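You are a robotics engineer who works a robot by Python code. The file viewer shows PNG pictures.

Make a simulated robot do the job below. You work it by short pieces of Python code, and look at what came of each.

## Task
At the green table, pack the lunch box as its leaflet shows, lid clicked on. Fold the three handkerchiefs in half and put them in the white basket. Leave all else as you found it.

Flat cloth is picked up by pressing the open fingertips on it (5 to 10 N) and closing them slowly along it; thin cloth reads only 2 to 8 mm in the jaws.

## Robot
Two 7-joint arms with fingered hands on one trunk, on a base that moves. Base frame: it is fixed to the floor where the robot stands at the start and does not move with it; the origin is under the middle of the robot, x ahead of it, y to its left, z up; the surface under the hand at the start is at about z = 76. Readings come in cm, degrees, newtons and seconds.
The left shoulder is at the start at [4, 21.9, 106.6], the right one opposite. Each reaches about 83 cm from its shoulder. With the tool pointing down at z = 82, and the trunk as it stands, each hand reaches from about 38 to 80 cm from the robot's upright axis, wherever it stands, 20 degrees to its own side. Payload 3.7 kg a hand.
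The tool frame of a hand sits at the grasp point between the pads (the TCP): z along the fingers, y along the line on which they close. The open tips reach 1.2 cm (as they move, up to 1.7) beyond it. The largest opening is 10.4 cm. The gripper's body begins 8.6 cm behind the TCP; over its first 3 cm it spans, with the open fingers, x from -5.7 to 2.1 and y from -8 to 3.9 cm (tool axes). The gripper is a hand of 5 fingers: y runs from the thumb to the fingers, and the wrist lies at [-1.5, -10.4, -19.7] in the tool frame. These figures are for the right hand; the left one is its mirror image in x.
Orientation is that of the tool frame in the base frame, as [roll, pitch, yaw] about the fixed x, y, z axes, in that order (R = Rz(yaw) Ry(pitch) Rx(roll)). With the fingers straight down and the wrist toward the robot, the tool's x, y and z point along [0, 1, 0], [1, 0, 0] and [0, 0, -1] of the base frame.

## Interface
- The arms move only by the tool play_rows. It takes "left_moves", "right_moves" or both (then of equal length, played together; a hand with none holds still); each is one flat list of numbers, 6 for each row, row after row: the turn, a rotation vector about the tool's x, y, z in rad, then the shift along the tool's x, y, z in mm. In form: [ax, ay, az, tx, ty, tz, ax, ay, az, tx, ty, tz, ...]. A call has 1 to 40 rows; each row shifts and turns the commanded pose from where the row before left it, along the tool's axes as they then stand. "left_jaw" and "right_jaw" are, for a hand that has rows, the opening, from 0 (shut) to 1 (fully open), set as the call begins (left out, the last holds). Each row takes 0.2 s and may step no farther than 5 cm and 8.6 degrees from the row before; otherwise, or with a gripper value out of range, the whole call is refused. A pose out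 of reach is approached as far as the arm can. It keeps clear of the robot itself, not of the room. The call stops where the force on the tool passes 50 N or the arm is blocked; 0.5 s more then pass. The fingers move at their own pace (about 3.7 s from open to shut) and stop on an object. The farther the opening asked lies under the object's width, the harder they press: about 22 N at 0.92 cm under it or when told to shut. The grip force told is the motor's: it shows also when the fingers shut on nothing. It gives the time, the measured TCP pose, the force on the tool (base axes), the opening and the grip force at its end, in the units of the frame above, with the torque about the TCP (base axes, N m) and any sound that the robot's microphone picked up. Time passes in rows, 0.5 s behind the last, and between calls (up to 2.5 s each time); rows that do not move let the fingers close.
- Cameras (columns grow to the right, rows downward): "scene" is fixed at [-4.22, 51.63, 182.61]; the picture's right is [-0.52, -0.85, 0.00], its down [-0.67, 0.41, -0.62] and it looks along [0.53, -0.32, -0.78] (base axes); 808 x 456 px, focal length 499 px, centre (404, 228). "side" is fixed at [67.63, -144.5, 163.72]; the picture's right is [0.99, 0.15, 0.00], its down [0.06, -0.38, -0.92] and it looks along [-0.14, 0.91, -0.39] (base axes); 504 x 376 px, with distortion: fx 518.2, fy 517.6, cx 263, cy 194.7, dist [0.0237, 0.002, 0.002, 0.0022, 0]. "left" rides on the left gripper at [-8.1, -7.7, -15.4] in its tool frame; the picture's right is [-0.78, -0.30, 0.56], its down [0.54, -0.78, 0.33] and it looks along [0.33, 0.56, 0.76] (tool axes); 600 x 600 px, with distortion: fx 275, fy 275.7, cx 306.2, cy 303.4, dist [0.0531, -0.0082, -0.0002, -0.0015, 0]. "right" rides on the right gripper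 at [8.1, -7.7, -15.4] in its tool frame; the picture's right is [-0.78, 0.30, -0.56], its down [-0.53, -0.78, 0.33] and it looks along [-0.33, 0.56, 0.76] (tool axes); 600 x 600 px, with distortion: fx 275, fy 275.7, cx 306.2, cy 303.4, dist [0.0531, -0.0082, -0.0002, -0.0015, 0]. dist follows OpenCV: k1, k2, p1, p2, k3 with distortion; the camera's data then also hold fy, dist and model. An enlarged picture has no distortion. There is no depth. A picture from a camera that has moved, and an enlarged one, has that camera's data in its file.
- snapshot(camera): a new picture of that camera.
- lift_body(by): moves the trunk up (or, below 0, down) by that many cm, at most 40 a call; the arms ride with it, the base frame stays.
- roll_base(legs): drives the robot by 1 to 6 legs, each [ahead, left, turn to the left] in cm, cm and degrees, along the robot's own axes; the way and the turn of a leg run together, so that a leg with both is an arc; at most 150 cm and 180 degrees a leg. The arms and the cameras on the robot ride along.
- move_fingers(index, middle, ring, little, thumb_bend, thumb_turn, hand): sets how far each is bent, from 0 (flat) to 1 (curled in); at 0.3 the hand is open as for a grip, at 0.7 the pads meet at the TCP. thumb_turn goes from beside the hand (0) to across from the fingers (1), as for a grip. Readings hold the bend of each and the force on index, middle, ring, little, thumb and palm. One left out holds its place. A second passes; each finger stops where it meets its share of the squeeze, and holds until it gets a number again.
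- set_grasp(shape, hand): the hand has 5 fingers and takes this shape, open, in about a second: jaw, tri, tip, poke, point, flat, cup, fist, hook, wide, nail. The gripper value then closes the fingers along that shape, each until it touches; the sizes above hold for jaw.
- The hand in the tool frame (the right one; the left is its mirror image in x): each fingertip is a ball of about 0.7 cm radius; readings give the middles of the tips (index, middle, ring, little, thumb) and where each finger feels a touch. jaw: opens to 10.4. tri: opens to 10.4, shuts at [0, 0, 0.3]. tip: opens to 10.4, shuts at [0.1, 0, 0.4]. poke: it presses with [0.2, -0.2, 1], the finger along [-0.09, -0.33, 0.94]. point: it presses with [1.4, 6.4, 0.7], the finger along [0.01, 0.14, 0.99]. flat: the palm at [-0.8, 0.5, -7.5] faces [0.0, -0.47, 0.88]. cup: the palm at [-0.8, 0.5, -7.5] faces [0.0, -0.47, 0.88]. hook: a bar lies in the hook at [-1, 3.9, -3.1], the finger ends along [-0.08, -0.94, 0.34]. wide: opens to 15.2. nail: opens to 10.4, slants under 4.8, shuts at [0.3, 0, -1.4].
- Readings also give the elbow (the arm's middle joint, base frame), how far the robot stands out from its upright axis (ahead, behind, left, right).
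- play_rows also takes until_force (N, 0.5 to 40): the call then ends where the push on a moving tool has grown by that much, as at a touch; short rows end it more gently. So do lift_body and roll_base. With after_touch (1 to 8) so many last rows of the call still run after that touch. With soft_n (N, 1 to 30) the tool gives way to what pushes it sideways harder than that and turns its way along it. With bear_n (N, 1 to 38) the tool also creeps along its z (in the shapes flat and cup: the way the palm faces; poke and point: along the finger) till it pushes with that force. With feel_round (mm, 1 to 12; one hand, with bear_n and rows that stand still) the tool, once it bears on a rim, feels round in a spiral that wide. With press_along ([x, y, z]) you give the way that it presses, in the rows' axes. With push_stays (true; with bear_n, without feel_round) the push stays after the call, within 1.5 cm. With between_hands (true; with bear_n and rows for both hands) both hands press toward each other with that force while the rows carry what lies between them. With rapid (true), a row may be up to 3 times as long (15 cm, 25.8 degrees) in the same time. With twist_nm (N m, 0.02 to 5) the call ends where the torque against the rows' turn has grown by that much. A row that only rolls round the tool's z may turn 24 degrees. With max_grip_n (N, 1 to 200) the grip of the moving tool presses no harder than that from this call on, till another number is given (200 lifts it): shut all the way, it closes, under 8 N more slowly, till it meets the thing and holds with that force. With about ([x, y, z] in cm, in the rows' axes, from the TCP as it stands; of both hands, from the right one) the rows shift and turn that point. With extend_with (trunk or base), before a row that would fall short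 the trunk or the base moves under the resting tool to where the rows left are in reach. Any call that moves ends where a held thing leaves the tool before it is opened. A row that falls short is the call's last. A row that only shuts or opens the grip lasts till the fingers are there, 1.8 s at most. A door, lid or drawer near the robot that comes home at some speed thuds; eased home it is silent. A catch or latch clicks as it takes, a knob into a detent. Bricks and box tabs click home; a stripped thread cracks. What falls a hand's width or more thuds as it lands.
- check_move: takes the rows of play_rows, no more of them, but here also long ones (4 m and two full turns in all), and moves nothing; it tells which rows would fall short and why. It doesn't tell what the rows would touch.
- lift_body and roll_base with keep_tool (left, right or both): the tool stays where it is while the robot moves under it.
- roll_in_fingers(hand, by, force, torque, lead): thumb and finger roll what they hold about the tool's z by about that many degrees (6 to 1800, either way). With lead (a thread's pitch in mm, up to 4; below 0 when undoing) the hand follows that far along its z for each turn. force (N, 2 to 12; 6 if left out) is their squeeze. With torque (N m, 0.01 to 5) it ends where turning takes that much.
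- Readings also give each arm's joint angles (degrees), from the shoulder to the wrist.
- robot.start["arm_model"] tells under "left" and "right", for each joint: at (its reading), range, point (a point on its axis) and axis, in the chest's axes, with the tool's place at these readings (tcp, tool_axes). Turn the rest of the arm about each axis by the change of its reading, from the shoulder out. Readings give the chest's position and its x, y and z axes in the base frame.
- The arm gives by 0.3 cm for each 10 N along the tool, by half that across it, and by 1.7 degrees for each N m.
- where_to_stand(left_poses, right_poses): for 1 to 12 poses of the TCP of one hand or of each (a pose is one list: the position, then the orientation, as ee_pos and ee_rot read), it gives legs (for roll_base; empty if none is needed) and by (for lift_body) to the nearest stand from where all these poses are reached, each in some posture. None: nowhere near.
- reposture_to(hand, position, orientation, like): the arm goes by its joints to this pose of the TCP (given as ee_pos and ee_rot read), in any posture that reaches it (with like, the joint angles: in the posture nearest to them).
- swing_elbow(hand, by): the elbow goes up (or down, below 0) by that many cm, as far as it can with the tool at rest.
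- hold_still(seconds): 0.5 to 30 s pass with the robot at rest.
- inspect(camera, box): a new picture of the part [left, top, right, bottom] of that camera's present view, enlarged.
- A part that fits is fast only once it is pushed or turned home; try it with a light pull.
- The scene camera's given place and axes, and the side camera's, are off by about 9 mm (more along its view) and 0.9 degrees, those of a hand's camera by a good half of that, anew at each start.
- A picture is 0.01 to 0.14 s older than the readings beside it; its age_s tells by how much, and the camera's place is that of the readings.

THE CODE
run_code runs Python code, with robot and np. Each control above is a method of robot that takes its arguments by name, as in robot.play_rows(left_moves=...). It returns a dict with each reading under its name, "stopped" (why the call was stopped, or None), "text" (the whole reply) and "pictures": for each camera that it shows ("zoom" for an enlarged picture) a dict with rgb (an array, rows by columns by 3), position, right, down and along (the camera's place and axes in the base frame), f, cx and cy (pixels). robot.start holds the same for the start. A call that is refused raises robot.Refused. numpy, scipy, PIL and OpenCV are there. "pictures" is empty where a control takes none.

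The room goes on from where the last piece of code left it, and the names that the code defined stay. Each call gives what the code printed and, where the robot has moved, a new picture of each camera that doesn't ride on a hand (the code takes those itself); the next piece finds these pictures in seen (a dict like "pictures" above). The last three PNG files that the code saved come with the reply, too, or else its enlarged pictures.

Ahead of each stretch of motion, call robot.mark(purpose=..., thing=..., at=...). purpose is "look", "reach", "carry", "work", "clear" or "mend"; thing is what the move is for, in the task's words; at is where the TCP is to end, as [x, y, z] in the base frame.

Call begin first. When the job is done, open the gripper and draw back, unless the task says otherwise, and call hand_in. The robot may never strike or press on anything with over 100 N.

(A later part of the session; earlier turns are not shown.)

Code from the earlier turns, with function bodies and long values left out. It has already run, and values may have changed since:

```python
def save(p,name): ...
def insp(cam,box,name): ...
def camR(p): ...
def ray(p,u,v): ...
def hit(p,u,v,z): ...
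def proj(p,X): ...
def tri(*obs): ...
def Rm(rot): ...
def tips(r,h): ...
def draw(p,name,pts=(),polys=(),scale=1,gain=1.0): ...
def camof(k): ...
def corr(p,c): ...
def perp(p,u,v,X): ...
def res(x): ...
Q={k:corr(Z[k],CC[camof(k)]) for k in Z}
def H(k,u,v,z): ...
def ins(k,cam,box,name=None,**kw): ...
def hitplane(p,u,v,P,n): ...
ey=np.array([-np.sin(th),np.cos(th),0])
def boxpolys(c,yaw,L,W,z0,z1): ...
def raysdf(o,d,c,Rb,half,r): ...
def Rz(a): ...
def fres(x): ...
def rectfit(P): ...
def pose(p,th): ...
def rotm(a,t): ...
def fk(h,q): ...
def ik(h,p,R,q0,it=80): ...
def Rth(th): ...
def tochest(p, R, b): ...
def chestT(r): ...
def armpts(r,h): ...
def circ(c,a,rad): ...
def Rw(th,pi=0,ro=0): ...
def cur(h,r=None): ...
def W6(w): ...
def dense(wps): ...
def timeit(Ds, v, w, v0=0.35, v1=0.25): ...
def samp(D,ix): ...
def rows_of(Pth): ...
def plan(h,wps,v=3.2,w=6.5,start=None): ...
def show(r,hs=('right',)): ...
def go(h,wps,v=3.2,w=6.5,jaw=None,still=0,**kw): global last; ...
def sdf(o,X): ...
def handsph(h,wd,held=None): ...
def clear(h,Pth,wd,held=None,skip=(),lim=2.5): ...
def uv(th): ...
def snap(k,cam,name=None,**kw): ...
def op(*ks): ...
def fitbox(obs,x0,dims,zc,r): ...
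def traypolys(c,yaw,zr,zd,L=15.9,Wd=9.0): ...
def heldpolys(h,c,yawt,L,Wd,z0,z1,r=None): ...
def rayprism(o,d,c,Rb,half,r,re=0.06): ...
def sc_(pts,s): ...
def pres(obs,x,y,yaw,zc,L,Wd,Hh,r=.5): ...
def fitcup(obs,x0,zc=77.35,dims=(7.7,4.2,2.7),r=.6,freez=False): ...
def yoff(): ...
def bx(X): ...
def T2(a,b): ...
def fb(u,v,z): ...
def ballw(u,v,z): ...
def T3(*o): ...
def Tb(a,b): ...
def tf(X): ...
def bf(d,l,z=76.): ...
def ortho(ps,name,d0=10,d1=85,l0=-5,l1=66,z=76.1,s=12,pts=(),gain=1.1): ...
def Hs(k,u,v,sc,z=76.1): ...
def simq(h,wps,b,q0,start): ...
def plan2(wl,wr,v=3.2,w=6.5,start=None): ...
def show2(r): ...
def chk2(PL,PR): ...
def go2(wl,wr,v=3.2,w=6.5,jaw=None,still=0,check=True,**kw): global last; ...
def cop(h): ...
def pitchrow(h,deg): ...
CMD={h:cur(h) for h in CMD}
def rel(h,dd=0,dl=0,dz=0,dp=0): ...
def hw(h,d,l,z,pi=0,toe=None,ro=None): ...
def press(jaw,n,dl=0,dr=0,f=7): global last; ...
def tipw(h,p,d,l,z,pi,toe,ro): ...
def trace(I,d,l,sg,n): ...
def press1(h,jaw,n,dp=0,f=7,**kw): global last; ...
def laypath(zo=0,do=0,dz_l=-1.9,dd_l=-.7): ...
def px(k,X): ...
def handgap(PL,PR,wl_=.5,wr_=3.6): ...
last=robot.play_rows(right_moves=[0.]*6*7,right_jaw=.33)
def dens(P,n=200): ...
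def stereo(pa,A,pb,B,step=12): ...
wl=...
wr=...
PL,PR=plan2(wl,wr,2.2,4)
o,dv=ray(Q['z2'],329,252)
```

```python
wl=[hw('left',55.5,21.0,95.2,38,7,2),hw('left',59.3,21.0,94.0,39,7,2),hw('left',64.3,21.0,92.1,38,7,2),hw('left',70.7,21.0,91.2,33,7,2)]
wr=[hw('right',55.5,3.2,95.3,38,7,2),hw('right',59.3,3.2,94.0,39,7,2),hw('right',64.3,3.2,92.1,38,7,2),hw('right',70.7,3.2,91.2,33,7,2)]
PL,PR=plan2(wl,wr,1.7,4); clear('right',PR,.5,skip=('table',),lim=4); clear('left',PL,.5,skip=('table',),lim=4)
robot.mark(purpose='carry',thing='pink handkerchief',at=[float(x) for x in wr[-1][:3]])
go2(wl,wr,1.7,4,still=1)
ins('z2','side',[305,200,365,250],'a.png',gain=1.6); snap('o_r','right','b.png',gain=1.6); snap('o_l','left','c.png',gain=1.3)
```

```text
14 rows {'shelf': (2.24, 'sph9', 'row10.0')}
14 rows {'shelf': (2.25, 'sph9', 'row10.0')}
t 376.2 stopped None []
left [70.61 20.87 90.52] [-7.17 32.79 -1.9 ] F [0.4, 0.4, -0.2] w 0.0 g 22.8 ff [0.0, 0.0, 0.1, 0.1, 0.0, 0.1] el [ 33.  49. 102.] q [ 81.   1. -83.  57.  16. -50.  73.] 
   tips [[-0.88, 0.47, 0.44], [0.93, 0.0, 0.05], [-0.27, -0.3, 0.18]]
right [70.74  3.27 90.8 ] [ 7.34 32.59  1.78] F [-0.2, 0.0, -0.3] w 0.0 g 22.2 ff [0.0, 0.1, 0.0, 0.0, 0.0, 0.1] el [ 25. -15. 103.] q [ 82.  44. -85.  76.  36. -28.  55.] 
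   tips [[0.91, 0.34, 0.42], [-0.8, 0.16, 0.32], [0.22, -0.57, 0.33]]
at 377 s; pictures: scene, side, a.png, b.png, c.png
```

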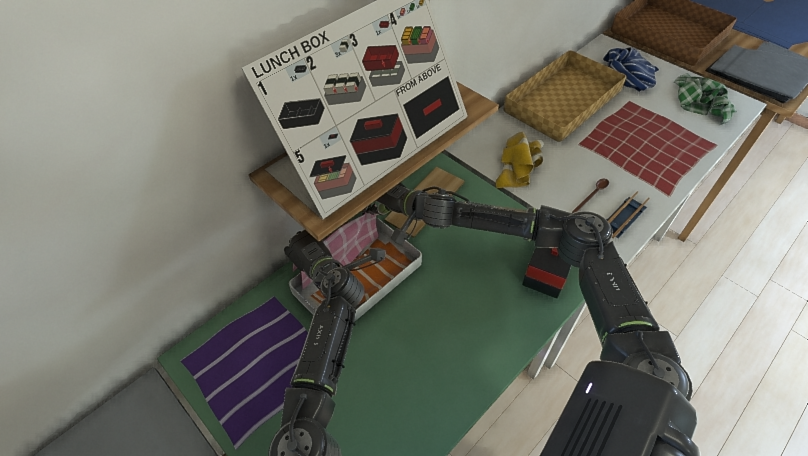

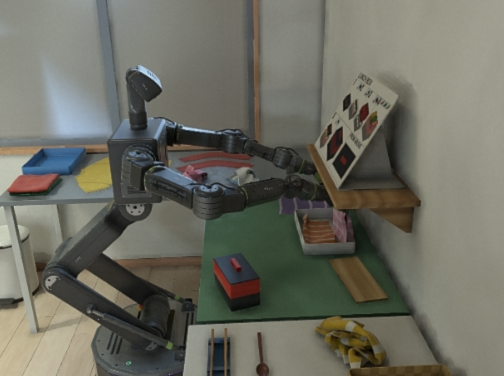

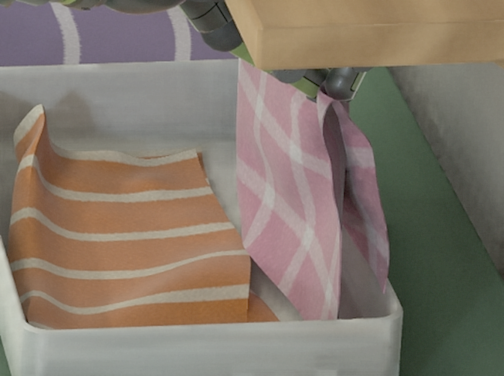

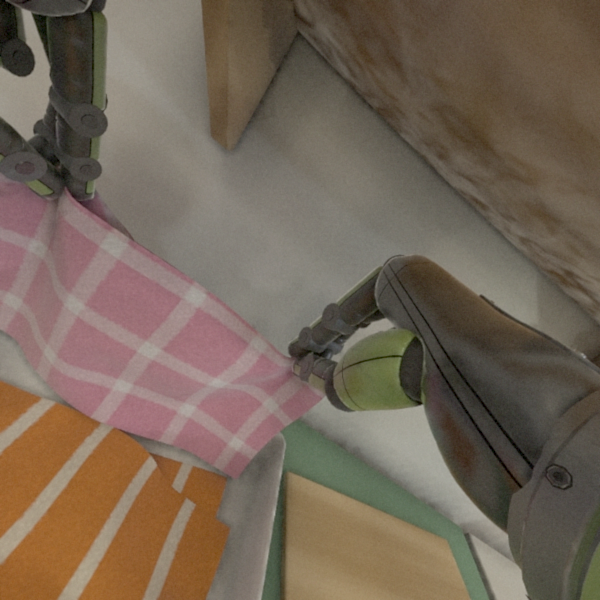

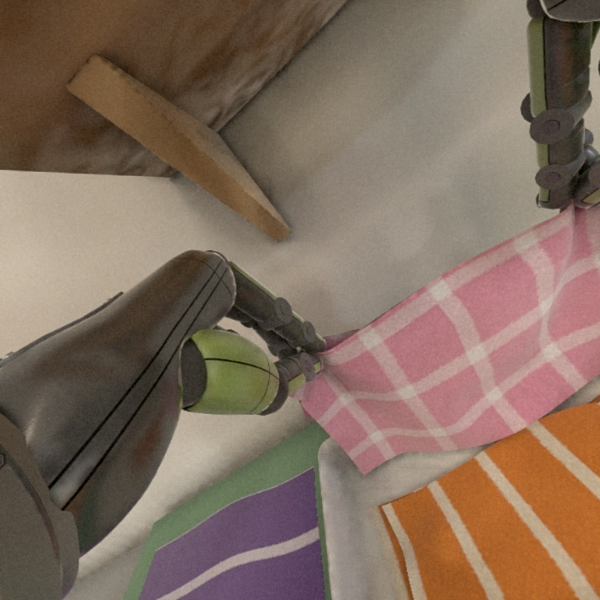

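```python
for h in('left','right'): CMD[h]=cur(h)
L=[(69.2,20.9,89.9,31),(68.0,20.95,87.5,28),(65.9,21.0,84.7,24),(63.4,21.05,81.9,17)]
wl=[hw('left',*x,7,2) for x in L]; wr=[hw('right',x[0],3.2,x[2]+.4,x[3],7,2) for x in L]
robot.mark(purpose='carry',thing='pink handkerchief',at=bf(60.8,3.2,79.4).tolist())
go2(wl,wr,1.0,4)
ins('z2','side',[297,205,357,250],'a.png',gain=1.6); snap('o_r','right','b.png',gain=1.6); snap('o_l','left','c.png',gain=1.3)
```

```text
t 380.1 stopped None []
left [63.33 21.11 81.94] [-6.89 16.89 -2.09] F [0.8, 0.0, 0.0] w 0.0 g 22.2 ff [0.0, 0.0, 0.0, 0.0, 0.0, 0.1] el [33. 50. 99.] q [ 76.   4. -84.  67.  27. -60.  70.] 
   tips [[-1.01, 0.58, 0.51], [0.93, 0.0, 0.05], [-0.3, -0.24, 0.21]]
right [63.38  3.12 82.29] [ 6.94 17.19  1.88] F [0.0, 0.8, -0.3] w 0.0 g 21.8 ff [0.0, 0.1, 0.1, 0.0, 0.0, 0.1] el [ 23. -17. 102.] q [ 80.  49. -90.  86.  45. -38.  52.] 
   tips [[1.03, 0.2, 0.4], [-1.0, 0.11, 0.29], [0.03, -0.47, 0.17]]
at 380 s; pictures: scene, side, a.png, b.png, c.png
```

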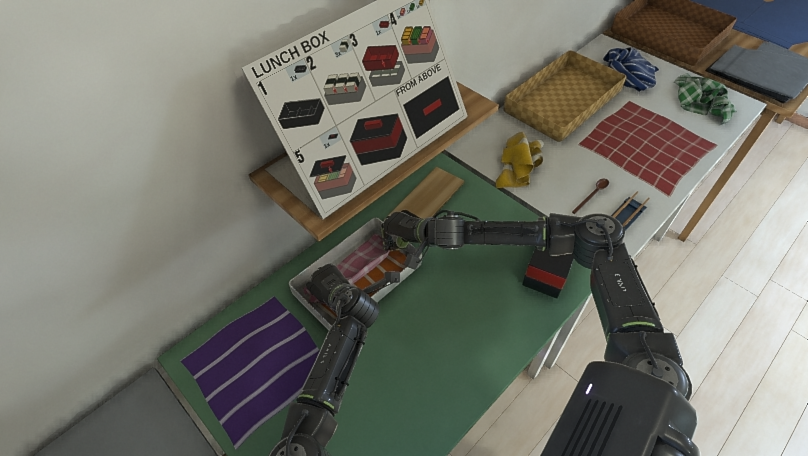

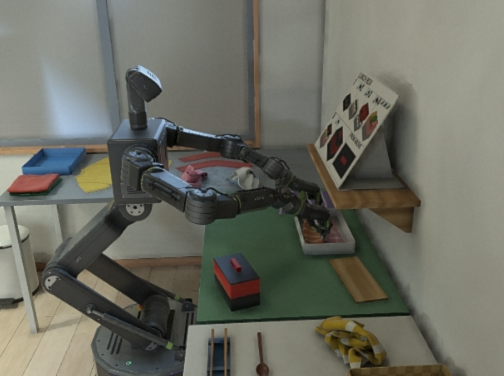

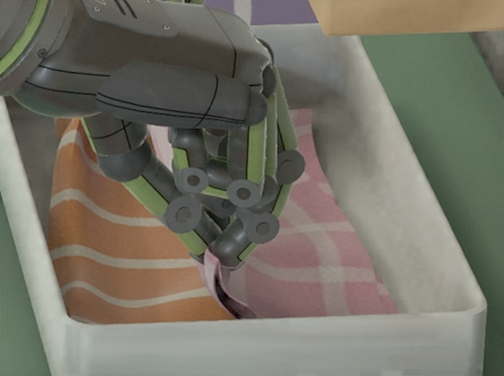

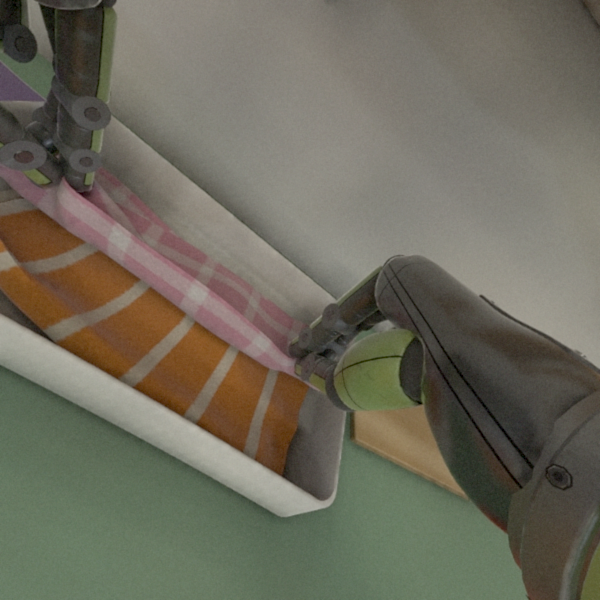

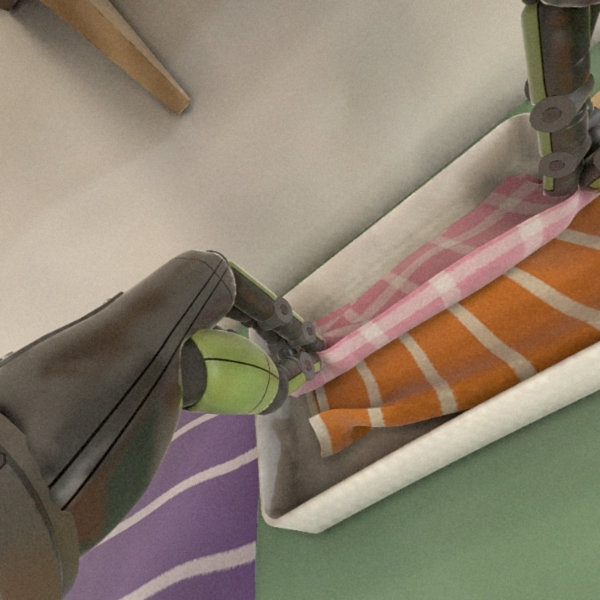

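```python
L=[(61.6,21.05,80.0,9),(60.3,21.05,78.9,0)]
wl=[hw('left',*x,7,2.3) for x in L]; wr=[hw('right',x[0],3.2,x[2]+.45,x[3],7,2.3) for x in L]
go2(wl,wr,.7,3,until_force=3)
ins('z2','side',[292,208,352,253],'a.png',gain=1.6); snap('o_r','right','b.png',gain=1.6); snap('o_l','left','c.png',gain=1.3)
```

```text
t 382.8 stopped None []
left [60.22 21.08 78.94] [-7.12 -0.4  -2.3 ] F [0.3, -0.4, -0.1] w 0.0 g 21.5 ff [0.0, 0.0, 0.0, 0.0, 0.1, 0.1] el [33. 48. 99.] q [ 76.   1. -80.  59.  45. -66.  57.] 
   tips [[-1.01, 0.58, 0.51], [0.93, 0.0, 0.05], [-0.3, -0.24, 0.21]]
right [60.28  3.12 79.27] [ 6.8 -0.   2.1] F [0.0, 0.8, -0.5] w 0.0 g 21.8 ff [0.0, 0.0, 0.1, 0.1, 0.0, 0.1] el [ 25. -15. 104.] q [ 84.  46. -94.  80.  67. -48.  38.] 
   tips [[0.97, 0.34, 0.4], [-0.99, 0.16, 0.3], [0.2, -0.38, 0.23]]
at 383 s; pictures: scene, side, a.png, b.png, c.png
```

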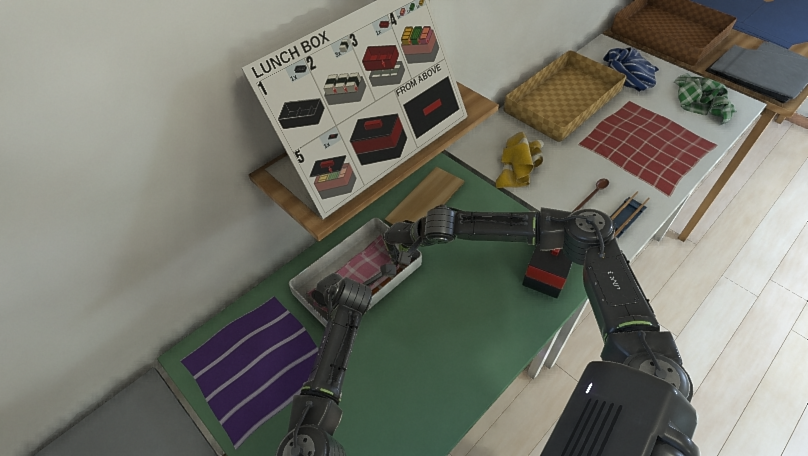

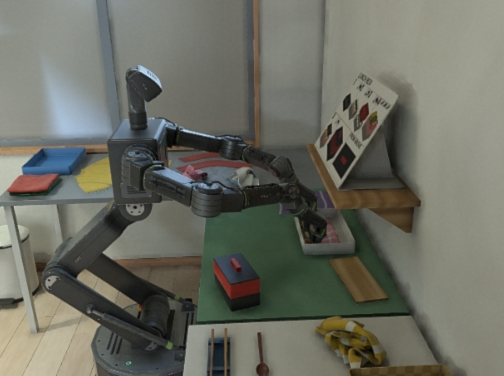

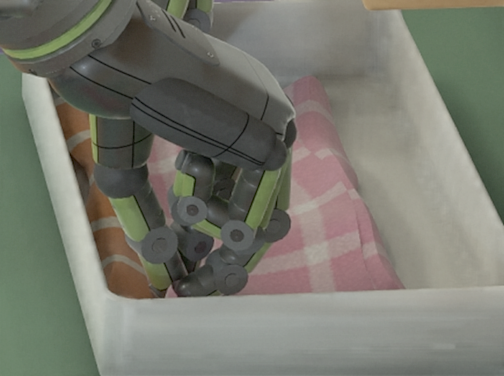

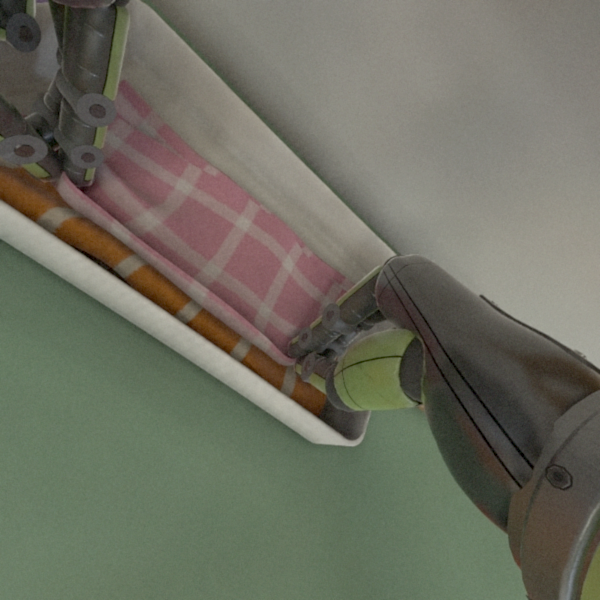

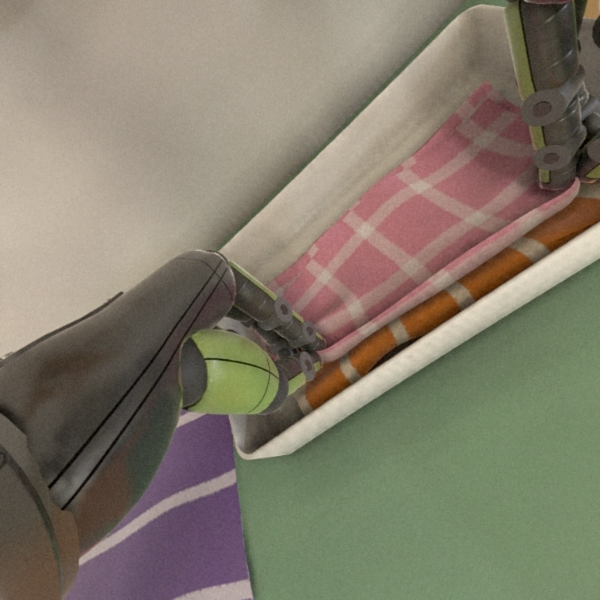

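```python
robot.mark(purpose='clear',thing='pink handkerchief',at=bf(59.5,3.5,83).tolist())
go2([rel('left',dz=.35,dp=-1)],[rel('right',dz=.35,dp=-1)],.2,1,jaw=.12,still=2)
wl=[hw('left',59.7,21.1,82.0,-1,7,2.3)]; wr=[hw('right',59.7,3.1,82.3,-1,7,2.3)]
go2(wl,wr,1.2,3)
ins('z2','side',[292,208,352,253],'a.png',gain=1.6); snap('o_r','right','b.png',gain=1.6); snap('o_l','left','c.png',gain=1.3)
wl=[hw('left',59.8,24,84.5,2,7,2),hw('left',63,40,86,5,8,2),hw('left',65.7,53.0,84,3,9,1.3)]
wr=[hw('right',59.7,5.5,84.8,2,7,2),hw('right',62.2,21.2,86.2,5,5,2),hw('right',64.5,34.1,84.3,3,3,1.3)]
PL,PR=plan2(wl,wr,3,5); clear('right',PR,5,lim=5,skip=('basket',)); clear('left',PL,5,lim=5,skip=('basket',)); handgap(PL,PR,5,5)
A=np.r_[PL,[hw('left',65.7,53,80,1,9,1.3),hw('left',65.7,53,77,.2,9,1.3)]]; B=np.r_[PR,[hw('right',64.5,34.1,80,1,3,1.3),hw('right',64.5,34.1,77.3,.5,3,1.3)]]
print(chk2(A,B))
```

```text
t 384.3 stopped None []
left [60.32 21.1  79.22] [-7.05 -1.1  -2.4 ] F [0.1, 0.8, -0.1] w 1.21 g 0.0 ff [0.1, 0.0, 0.0, 0.0, 0.0, 0.0] el [33. 48. 99.] q [ 76.   0. -80.  58.  46. -67.  56.] 
   tips [[-0.85, 1.31, 0.37], [0.85, 1.39, 0.42], [0.04, -1.52, 0.31]]
right [60.32  3.1  79.62] [ 6.83 -0.8   2.2 ] F [0.1, 0.2, -0.6] w 1.33 g 0.0 ff [0.0, 0.0, 0.0, 0.0, 0.1, 0.1] el [ 25. -15. 104.] q [ 84.  45. -94.  80.  68. -49.  37.] 
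   tips [[0.91, 1.27, 0.32], [-0.92, 1.38, 0.33], [-0.05, -1.36, 0.28]]
t 386.0 stopped None []
left [59.65 21.13 82.02] [-7.05 -1.1  -2.4 ] F [0.1, 0.5, 0.1] w 1.21 g 0.1 ff [0.0, 0.0, 0.0, 0.0, 0.0, 0.0] el [ 33.  49. 101.] q [ 79.   2. -80.  62.  48. -70.  57.] 
   tips [[-0.85, 1.31, 0.37], [0.85, 1.39, 0.42], [0.04, -1.52, 0.31]]
right [59.7   3.06 82.21] [ 6.83 -0.8   2.2 ] F [0.2, 0.0, -0.3] w 1.33 g 0.0 ff [0.0, 0.1, 0.0, 0.0, 0.0, 0.1] el [ 25. -16. 105.] q [ 87.  47. -93.  82.  69. -52.  37.] 
   tips [[0.91, 1.27, 0.32], [-0.92, 1.38, 0.33], [-0.05, -1.36, 0.28]]
13 rows {'table': (4.45, 'sph2', 'row0.0'), 'shelf': (4.16, 'sph10', 'row9.2')}
13 rows {'table': (4.15, 'sph2', 'row0.0')}
hand gap (-0.02, 0, 12, 12)
every row is in reach
at 386 s; pictures: scene, side, a.png, b.png, c.png
```

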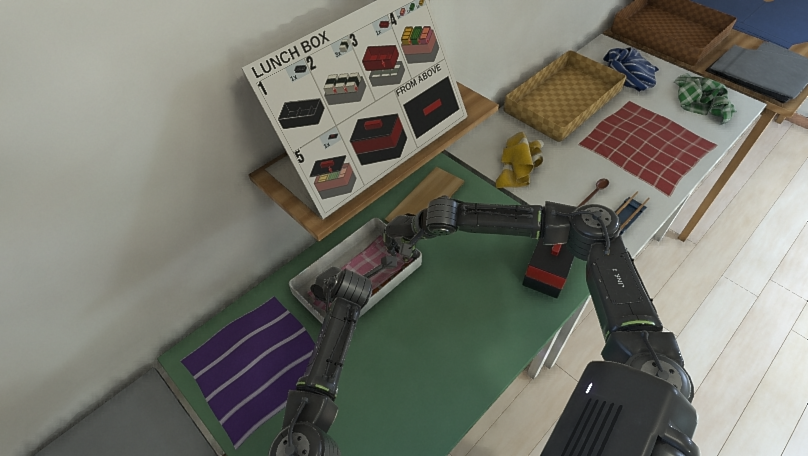

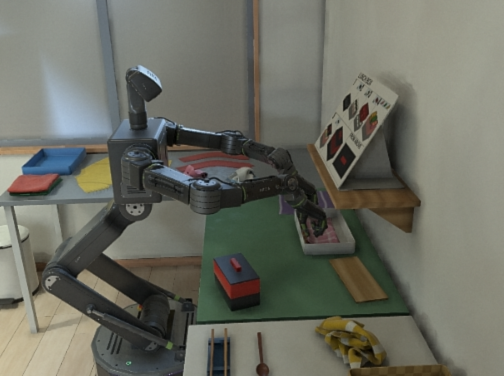

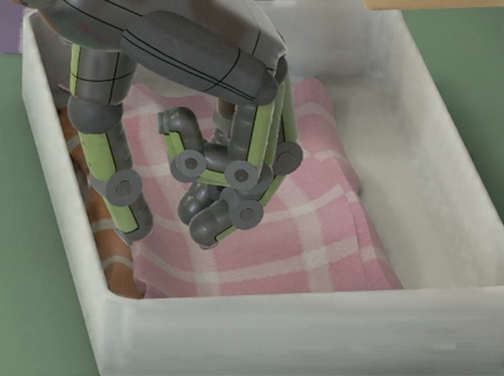

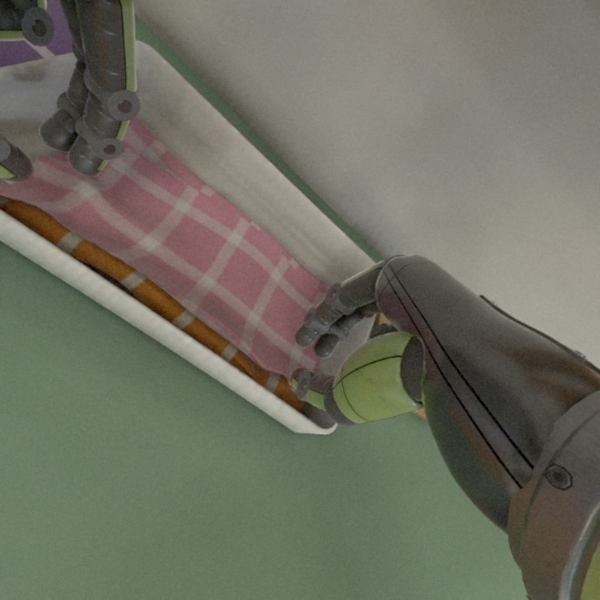

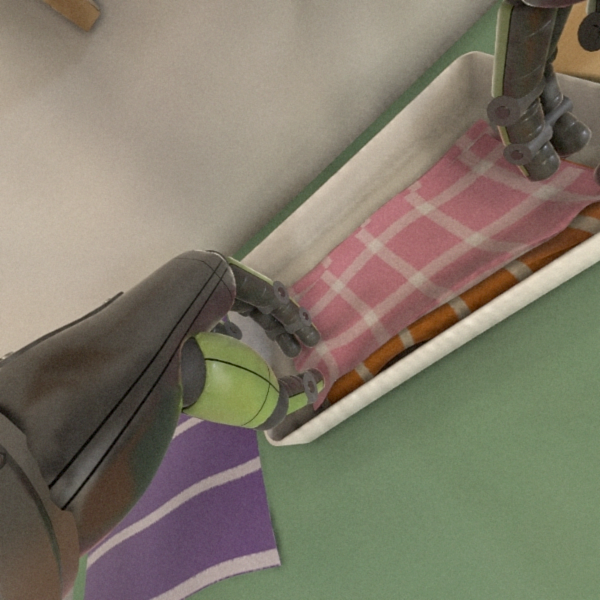

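```python
robot.mark(purpose='reach',thing='purple handkerchief',at=bf(64.5,34.1,77.4).tolist())
go2(wl,wr,3,5,jaw=.55)
snap('p_r','right'); snap('p_l','left'); ins('o_c','scene',[280,210,440,345])
ortho([Q['p_r']],'a.png',48,82,27,61,76.25,24,gain=1.5)
ortho([Q['p_l']],'b.png',48,82,27,61,76.25,24,gain=1.3)
ortho([Q['o_c']],'c.png',52,78,-5,31,77.3,22,gain=1.2)
```

```text
t 389.5 stopped None []
left [65.72 53.22 83.98] [-9.02  3.   -1.6 ] F [0.3, 0.6, 0.1] w 5.58 g 0.1 ff [0.0, 0.0, 0.0, 0.0, 0.1, 0.0] el [ 27.  68. 102.] q [ 78.  38. -73.  66.  66. -56.  21.] 
   tips [[-0.95, 3.46, 0.34], [0.97, 3.53, 0.35], [0.04, -3.68, 0.37]]
right [64.61 34.06 84.25] [2.74 3.   1.2 ] F [-0.1, -0.1, -0.3] w 5.64 g 0.2 ff [0.0, 0.1, 0.1, 0.1, 0.0, 0.0] el [ 33.  10. 105.] q [ 88.  -3. -92.  48.  57. -62.  58.] 
   tips [[0.83, 3.62, 0.42], [-0.91, 3.44, 0.38], [0.02, -3.72, 0.32]]
at 390 s; pictures: scene, side, a.png, b.png, c.png
```

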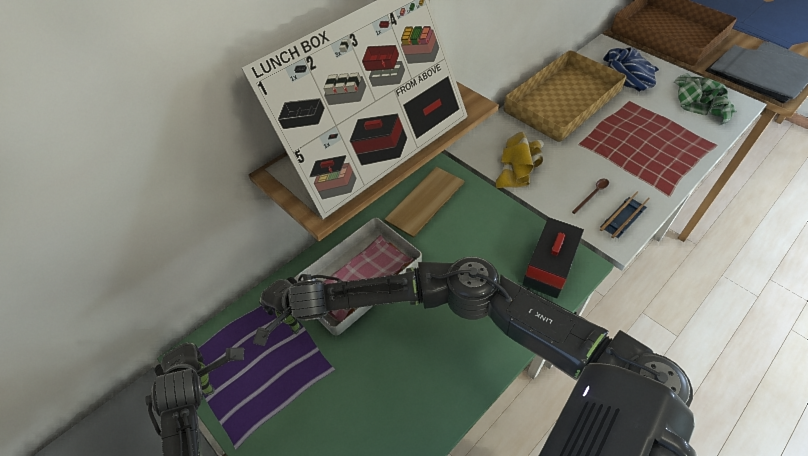

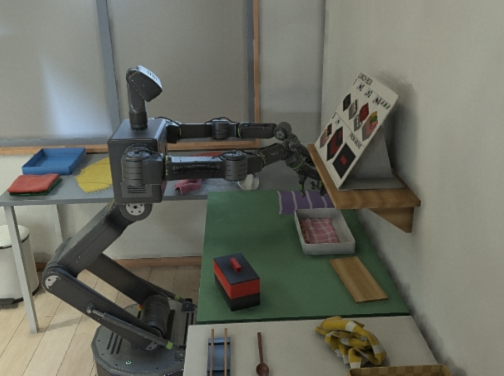

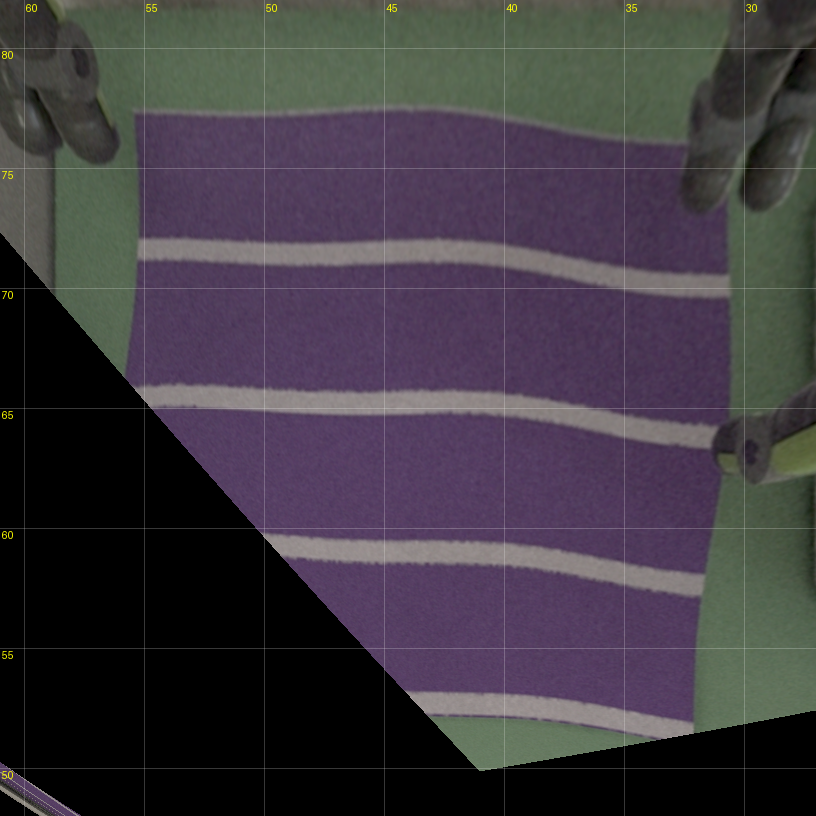

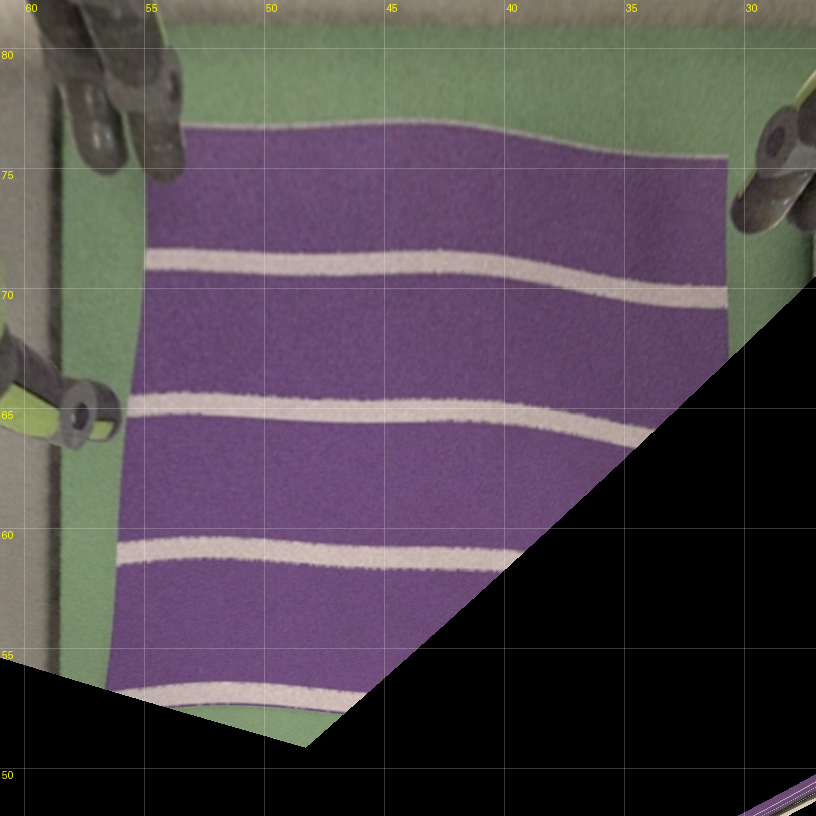

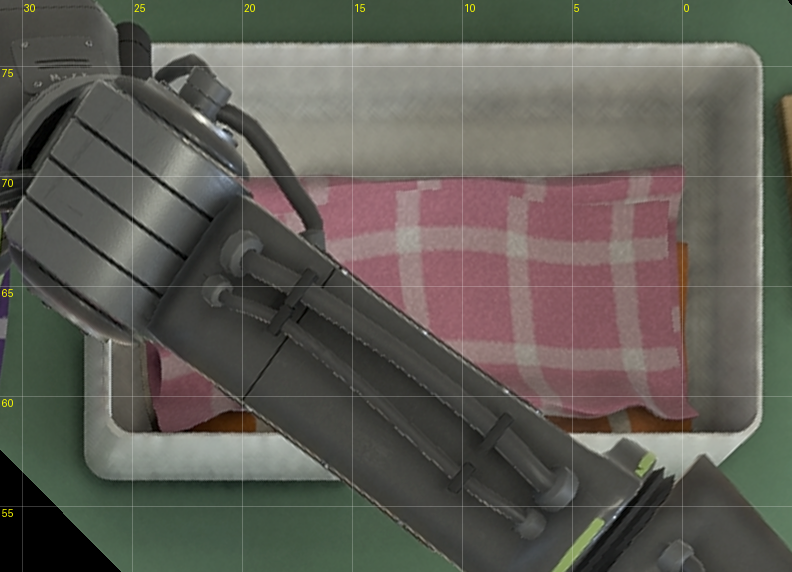

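```python
for h in('left','right'): CMD[h]=cur(h)
robot.mark(purpose='reach',thing='purple handkerchief',at=bf(64.75,33.8,77.4).tolist())
go2([hw('left',65.85,52.7,79.5,.4,9,1.2),hw('left',65.85,52.7,77.75,0,9,1.2)],[hw('right',64.75,33.8,79.8,.7,3,1.2),hw('right',64.75,33.8,77.95,.5,3,1.2)],1.5,3,still=2)
F0={h:cop(h) for h in('left','right')}; print(F0)
press(None,8,0,0,9)
def bal(): return [round(float(100*(cop(h)[1][0]-F0[h][1][0])/-last[h+'_ft_force'][2]),1) for h in('left','right')]
print(bal())
```

```text
t 392.0 stopped None []
left [65.84 52.63 77.86] [-9.11 -0.4  -1.  ] F [0.5, 0.5, 0.0] w 5.58 g 0.1 ff [0.1, 0.0, 0.0, 0.0, 0.1, 0.0] el [28. 66. 99.] q [ 74.  34. -74.  59.  65. -53.  19.] 
   tips [[-0.95, 3.46, 0.34], [0.97, 3.53, 0.35], [0.04, -3.68, 0.37]]
right [64.77 33.77 77.92] [3.08 0.8  1.1 ] F [-0.1, 0.0, -0.1] w 5.64 g 0.0 ff [0.0, 0.0, 0.0, 0.0, 0.0, 0.0] el [ 33.  11. 102.] q [ 81.  -6. -92.  41.  56. -56.  55.] 
   tips [[0.83, 3.62, 0.42], [-0.91, 3.44, 0.38], [0.02, -3.72, 0.32]]
{'left': (array([ 0.59,  0.33, -0.04]), array([ 0.08, -0.05,  0.03])), 'right': (array([ 0.1 , -0.06,  0.17]), array([-0.02, -0.02, -0.01]))}
t 394.1 stopped None []
left [65.83 52.51 76.86] [-9.1 -0.  -1. ] F [-1.2, 0.9, 9.2] w 5.64 g 0.1 ff [0.0, 0.1, 0.0, 0.0, 0.0, 0.1] el [28. 66. 98.] q [ 72.  33. -74.  58.  64. -52.  18.] 
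   tips [[-0.93, 3.6, 0.26], [0.9, 3.57, 0.38], [0.04, -3.68, 0.37]]
right [64.69 33.73 77.53] [3.08 1.   1.1 ] F [1.2, -0.4, 8.5] w 5.67 g 0.0 ff [0.0, 0.0, 0.0, 0.0, 0.1, 0.1] el [ 32.  12. 101.] q [ 81.  -6. -92.  40.  55. -56.  55.] 
   tips [[0.83, 3.62, 0.42], [-0.89, 3.61, 0.36], [-0.02, -3.64, 0.28]]
left dF [ 0.11 -0.77 -5.46] dM [-0.01  0.05 -0.  ] cop y 0.2
right dF [-0.37  0.82 -7.31] dM [ 0.05 -0.08  0.01] cop y -0.7
[0.1, -0.6]
at 394 s; pictures: scene, side
```

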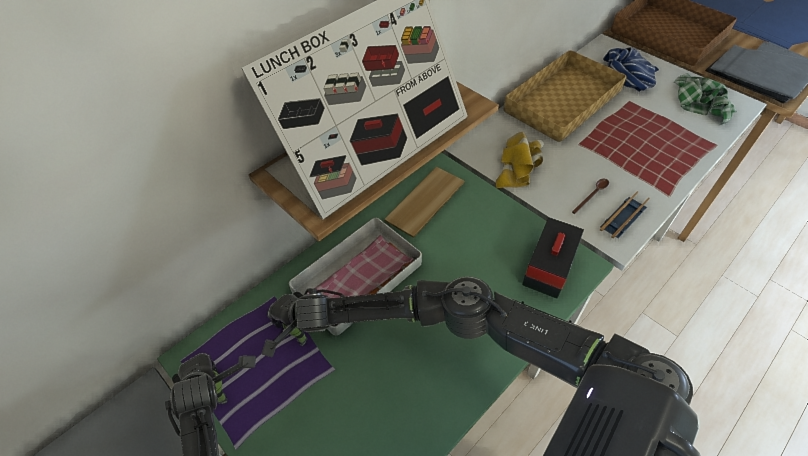

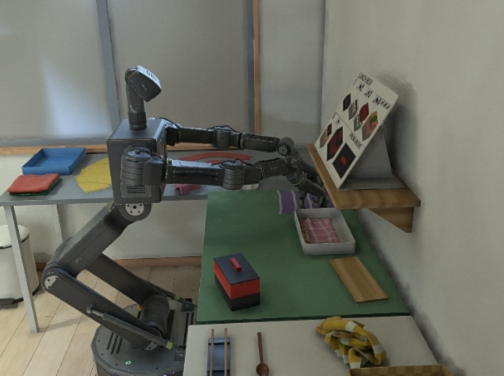

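```python
robot.mark(purpose='work',thing='purple handkerchief',at=CMD['right'][:3].tolist())
press(.22,7,0,0,9)
snap('p_r','right','a.png',gain=1.6); snap('p_l','left','b.png',gain=1.4); ins('z2','scene',[165,280,345,450],'c.png',gain=1.4)
```

```text
t 395.9 stopped stopped in row 1 (left hand): the held thing left the tool; the commanded pose is now the measured one []
left [66.08 52.5  76.7 ] [-9.1  0.1 -1.2] F [0.9, 0.3, 1.6] w 1.58 g 19.3 ff [0.0, 0.1, 0.1, 0.0, 0.0, 0.0] el [28. 66. 98.] q [ 72.  33. -74.  58.  64. -51.  18.] 
   tips [[-0.79, 0.74, 0.18], [0.93, 1.53, 0.09], [-0.03, -0.04, -0.17]]
right [64.9  33.76 77.4 ] [2.97 1.2  1.3 ] F [1.3, 0.5, 3.4] w 1.21 g 8.5 ff [0.0, 0.0, 0.0, 0.1, 0.0, 0.1] el [ 33.  11. 101.] q [ 81.  -6. -92.  40.  55. -56.  55.] 
   tips [[0.73, 0.77, 0.33], [-0.88, 1.11, 0.23], [0.1, -0.63, 0.03]]
left dF [-0.38  0.59 -1.56] dM [-0.08  0.   -0.01] cop y 5.2
right dF [ 0.1   1.52 -3.54] dM [-0.04 -0.    0.03] cop y 1.2
at 397 s; pictures: scene, side, a.png, b.png, c.png
```

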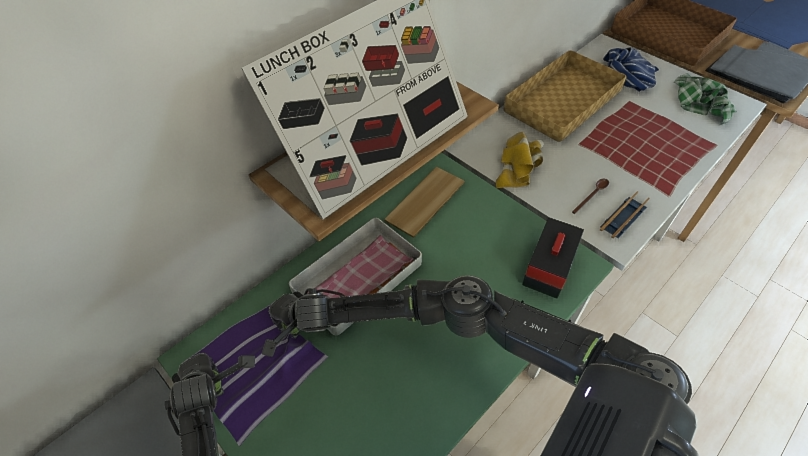

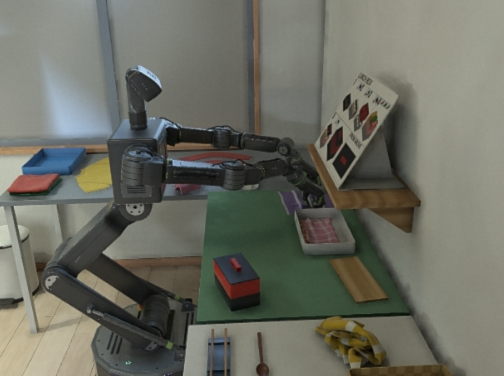

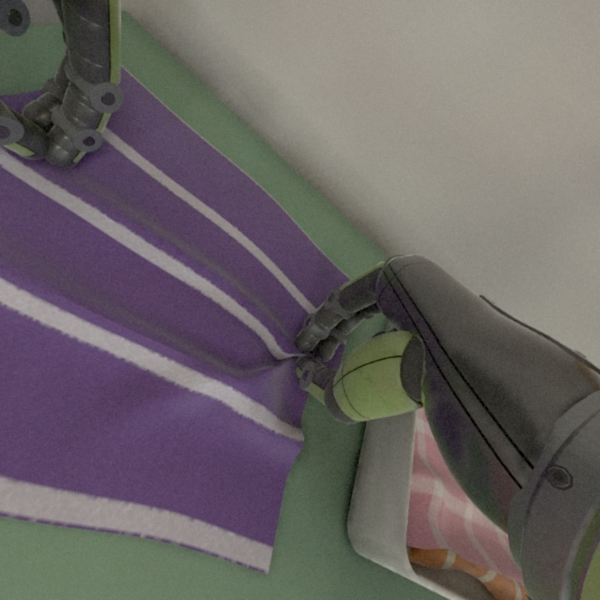

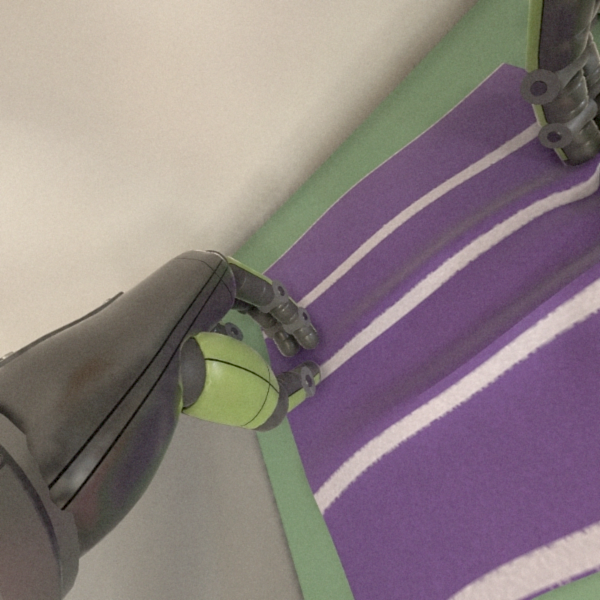

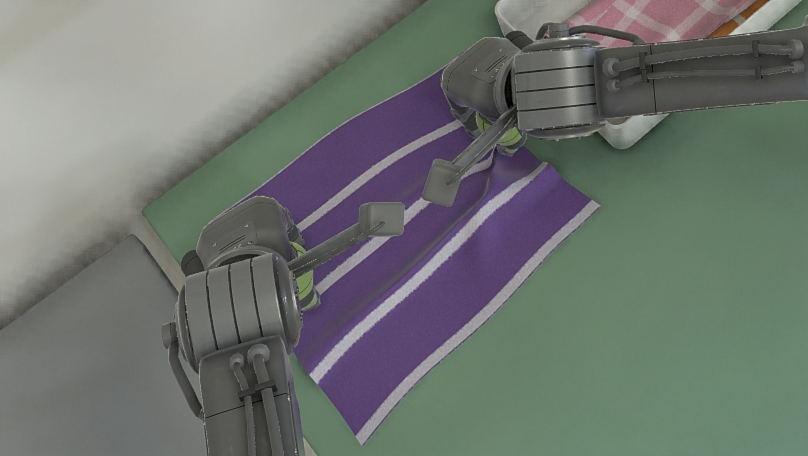

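```python
ins('z1','right',[0,60,170,230],'a.png',gain=1.9); ins('z3','left',[470,90,600,220],'b.png',gain=1.7)
snap('p_l','left'); ortho([Q['p_l']],'c.png',48,82,27,61,76.25,24,gain=1.5)
```

```text
at 397 s; pictures: a.png, b.png, c.png
```

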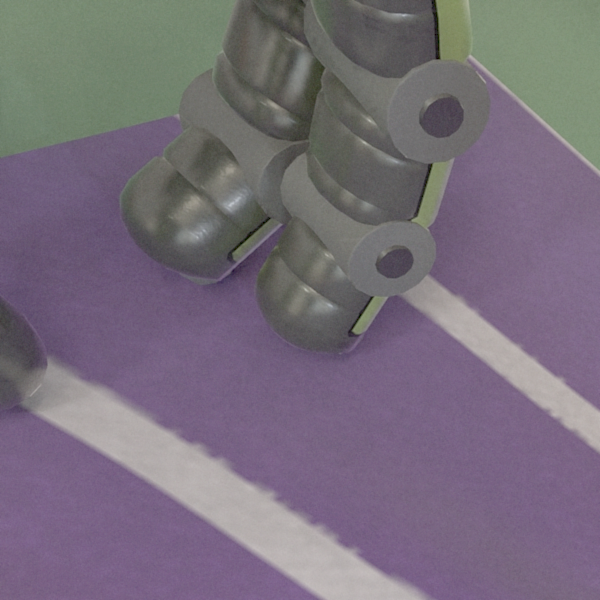

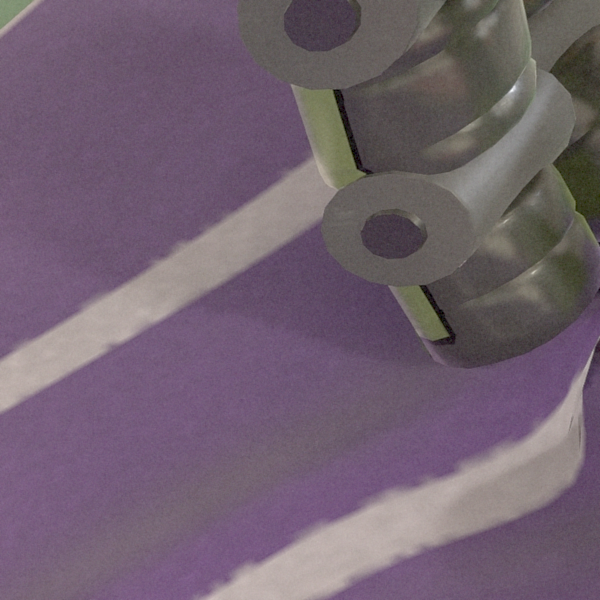

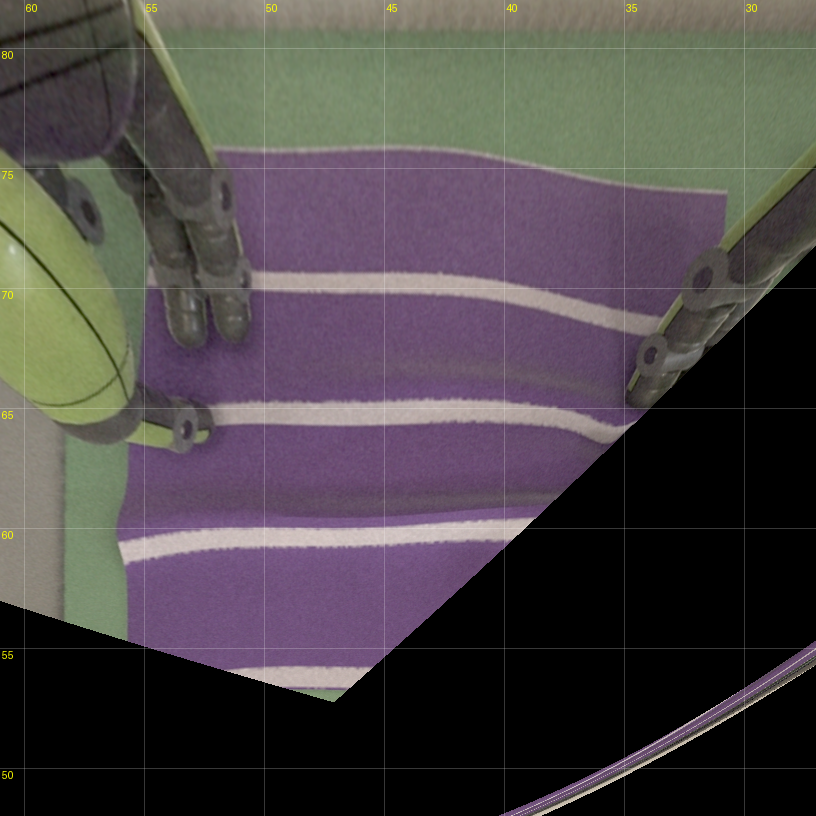

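```python
ins('z1','right',[220,290,380,450],'a.png',gain=2.0); ins('z2','side',[292,188,324,212],'b.png',gain=1.8)
snap('p_r','right'); ortho([Q['p_r']],'c.png',48,82,27,61,76.25,24,gain=1.7)
```

```text
at 397 s; pictures: a.png, b.png, c.png
```

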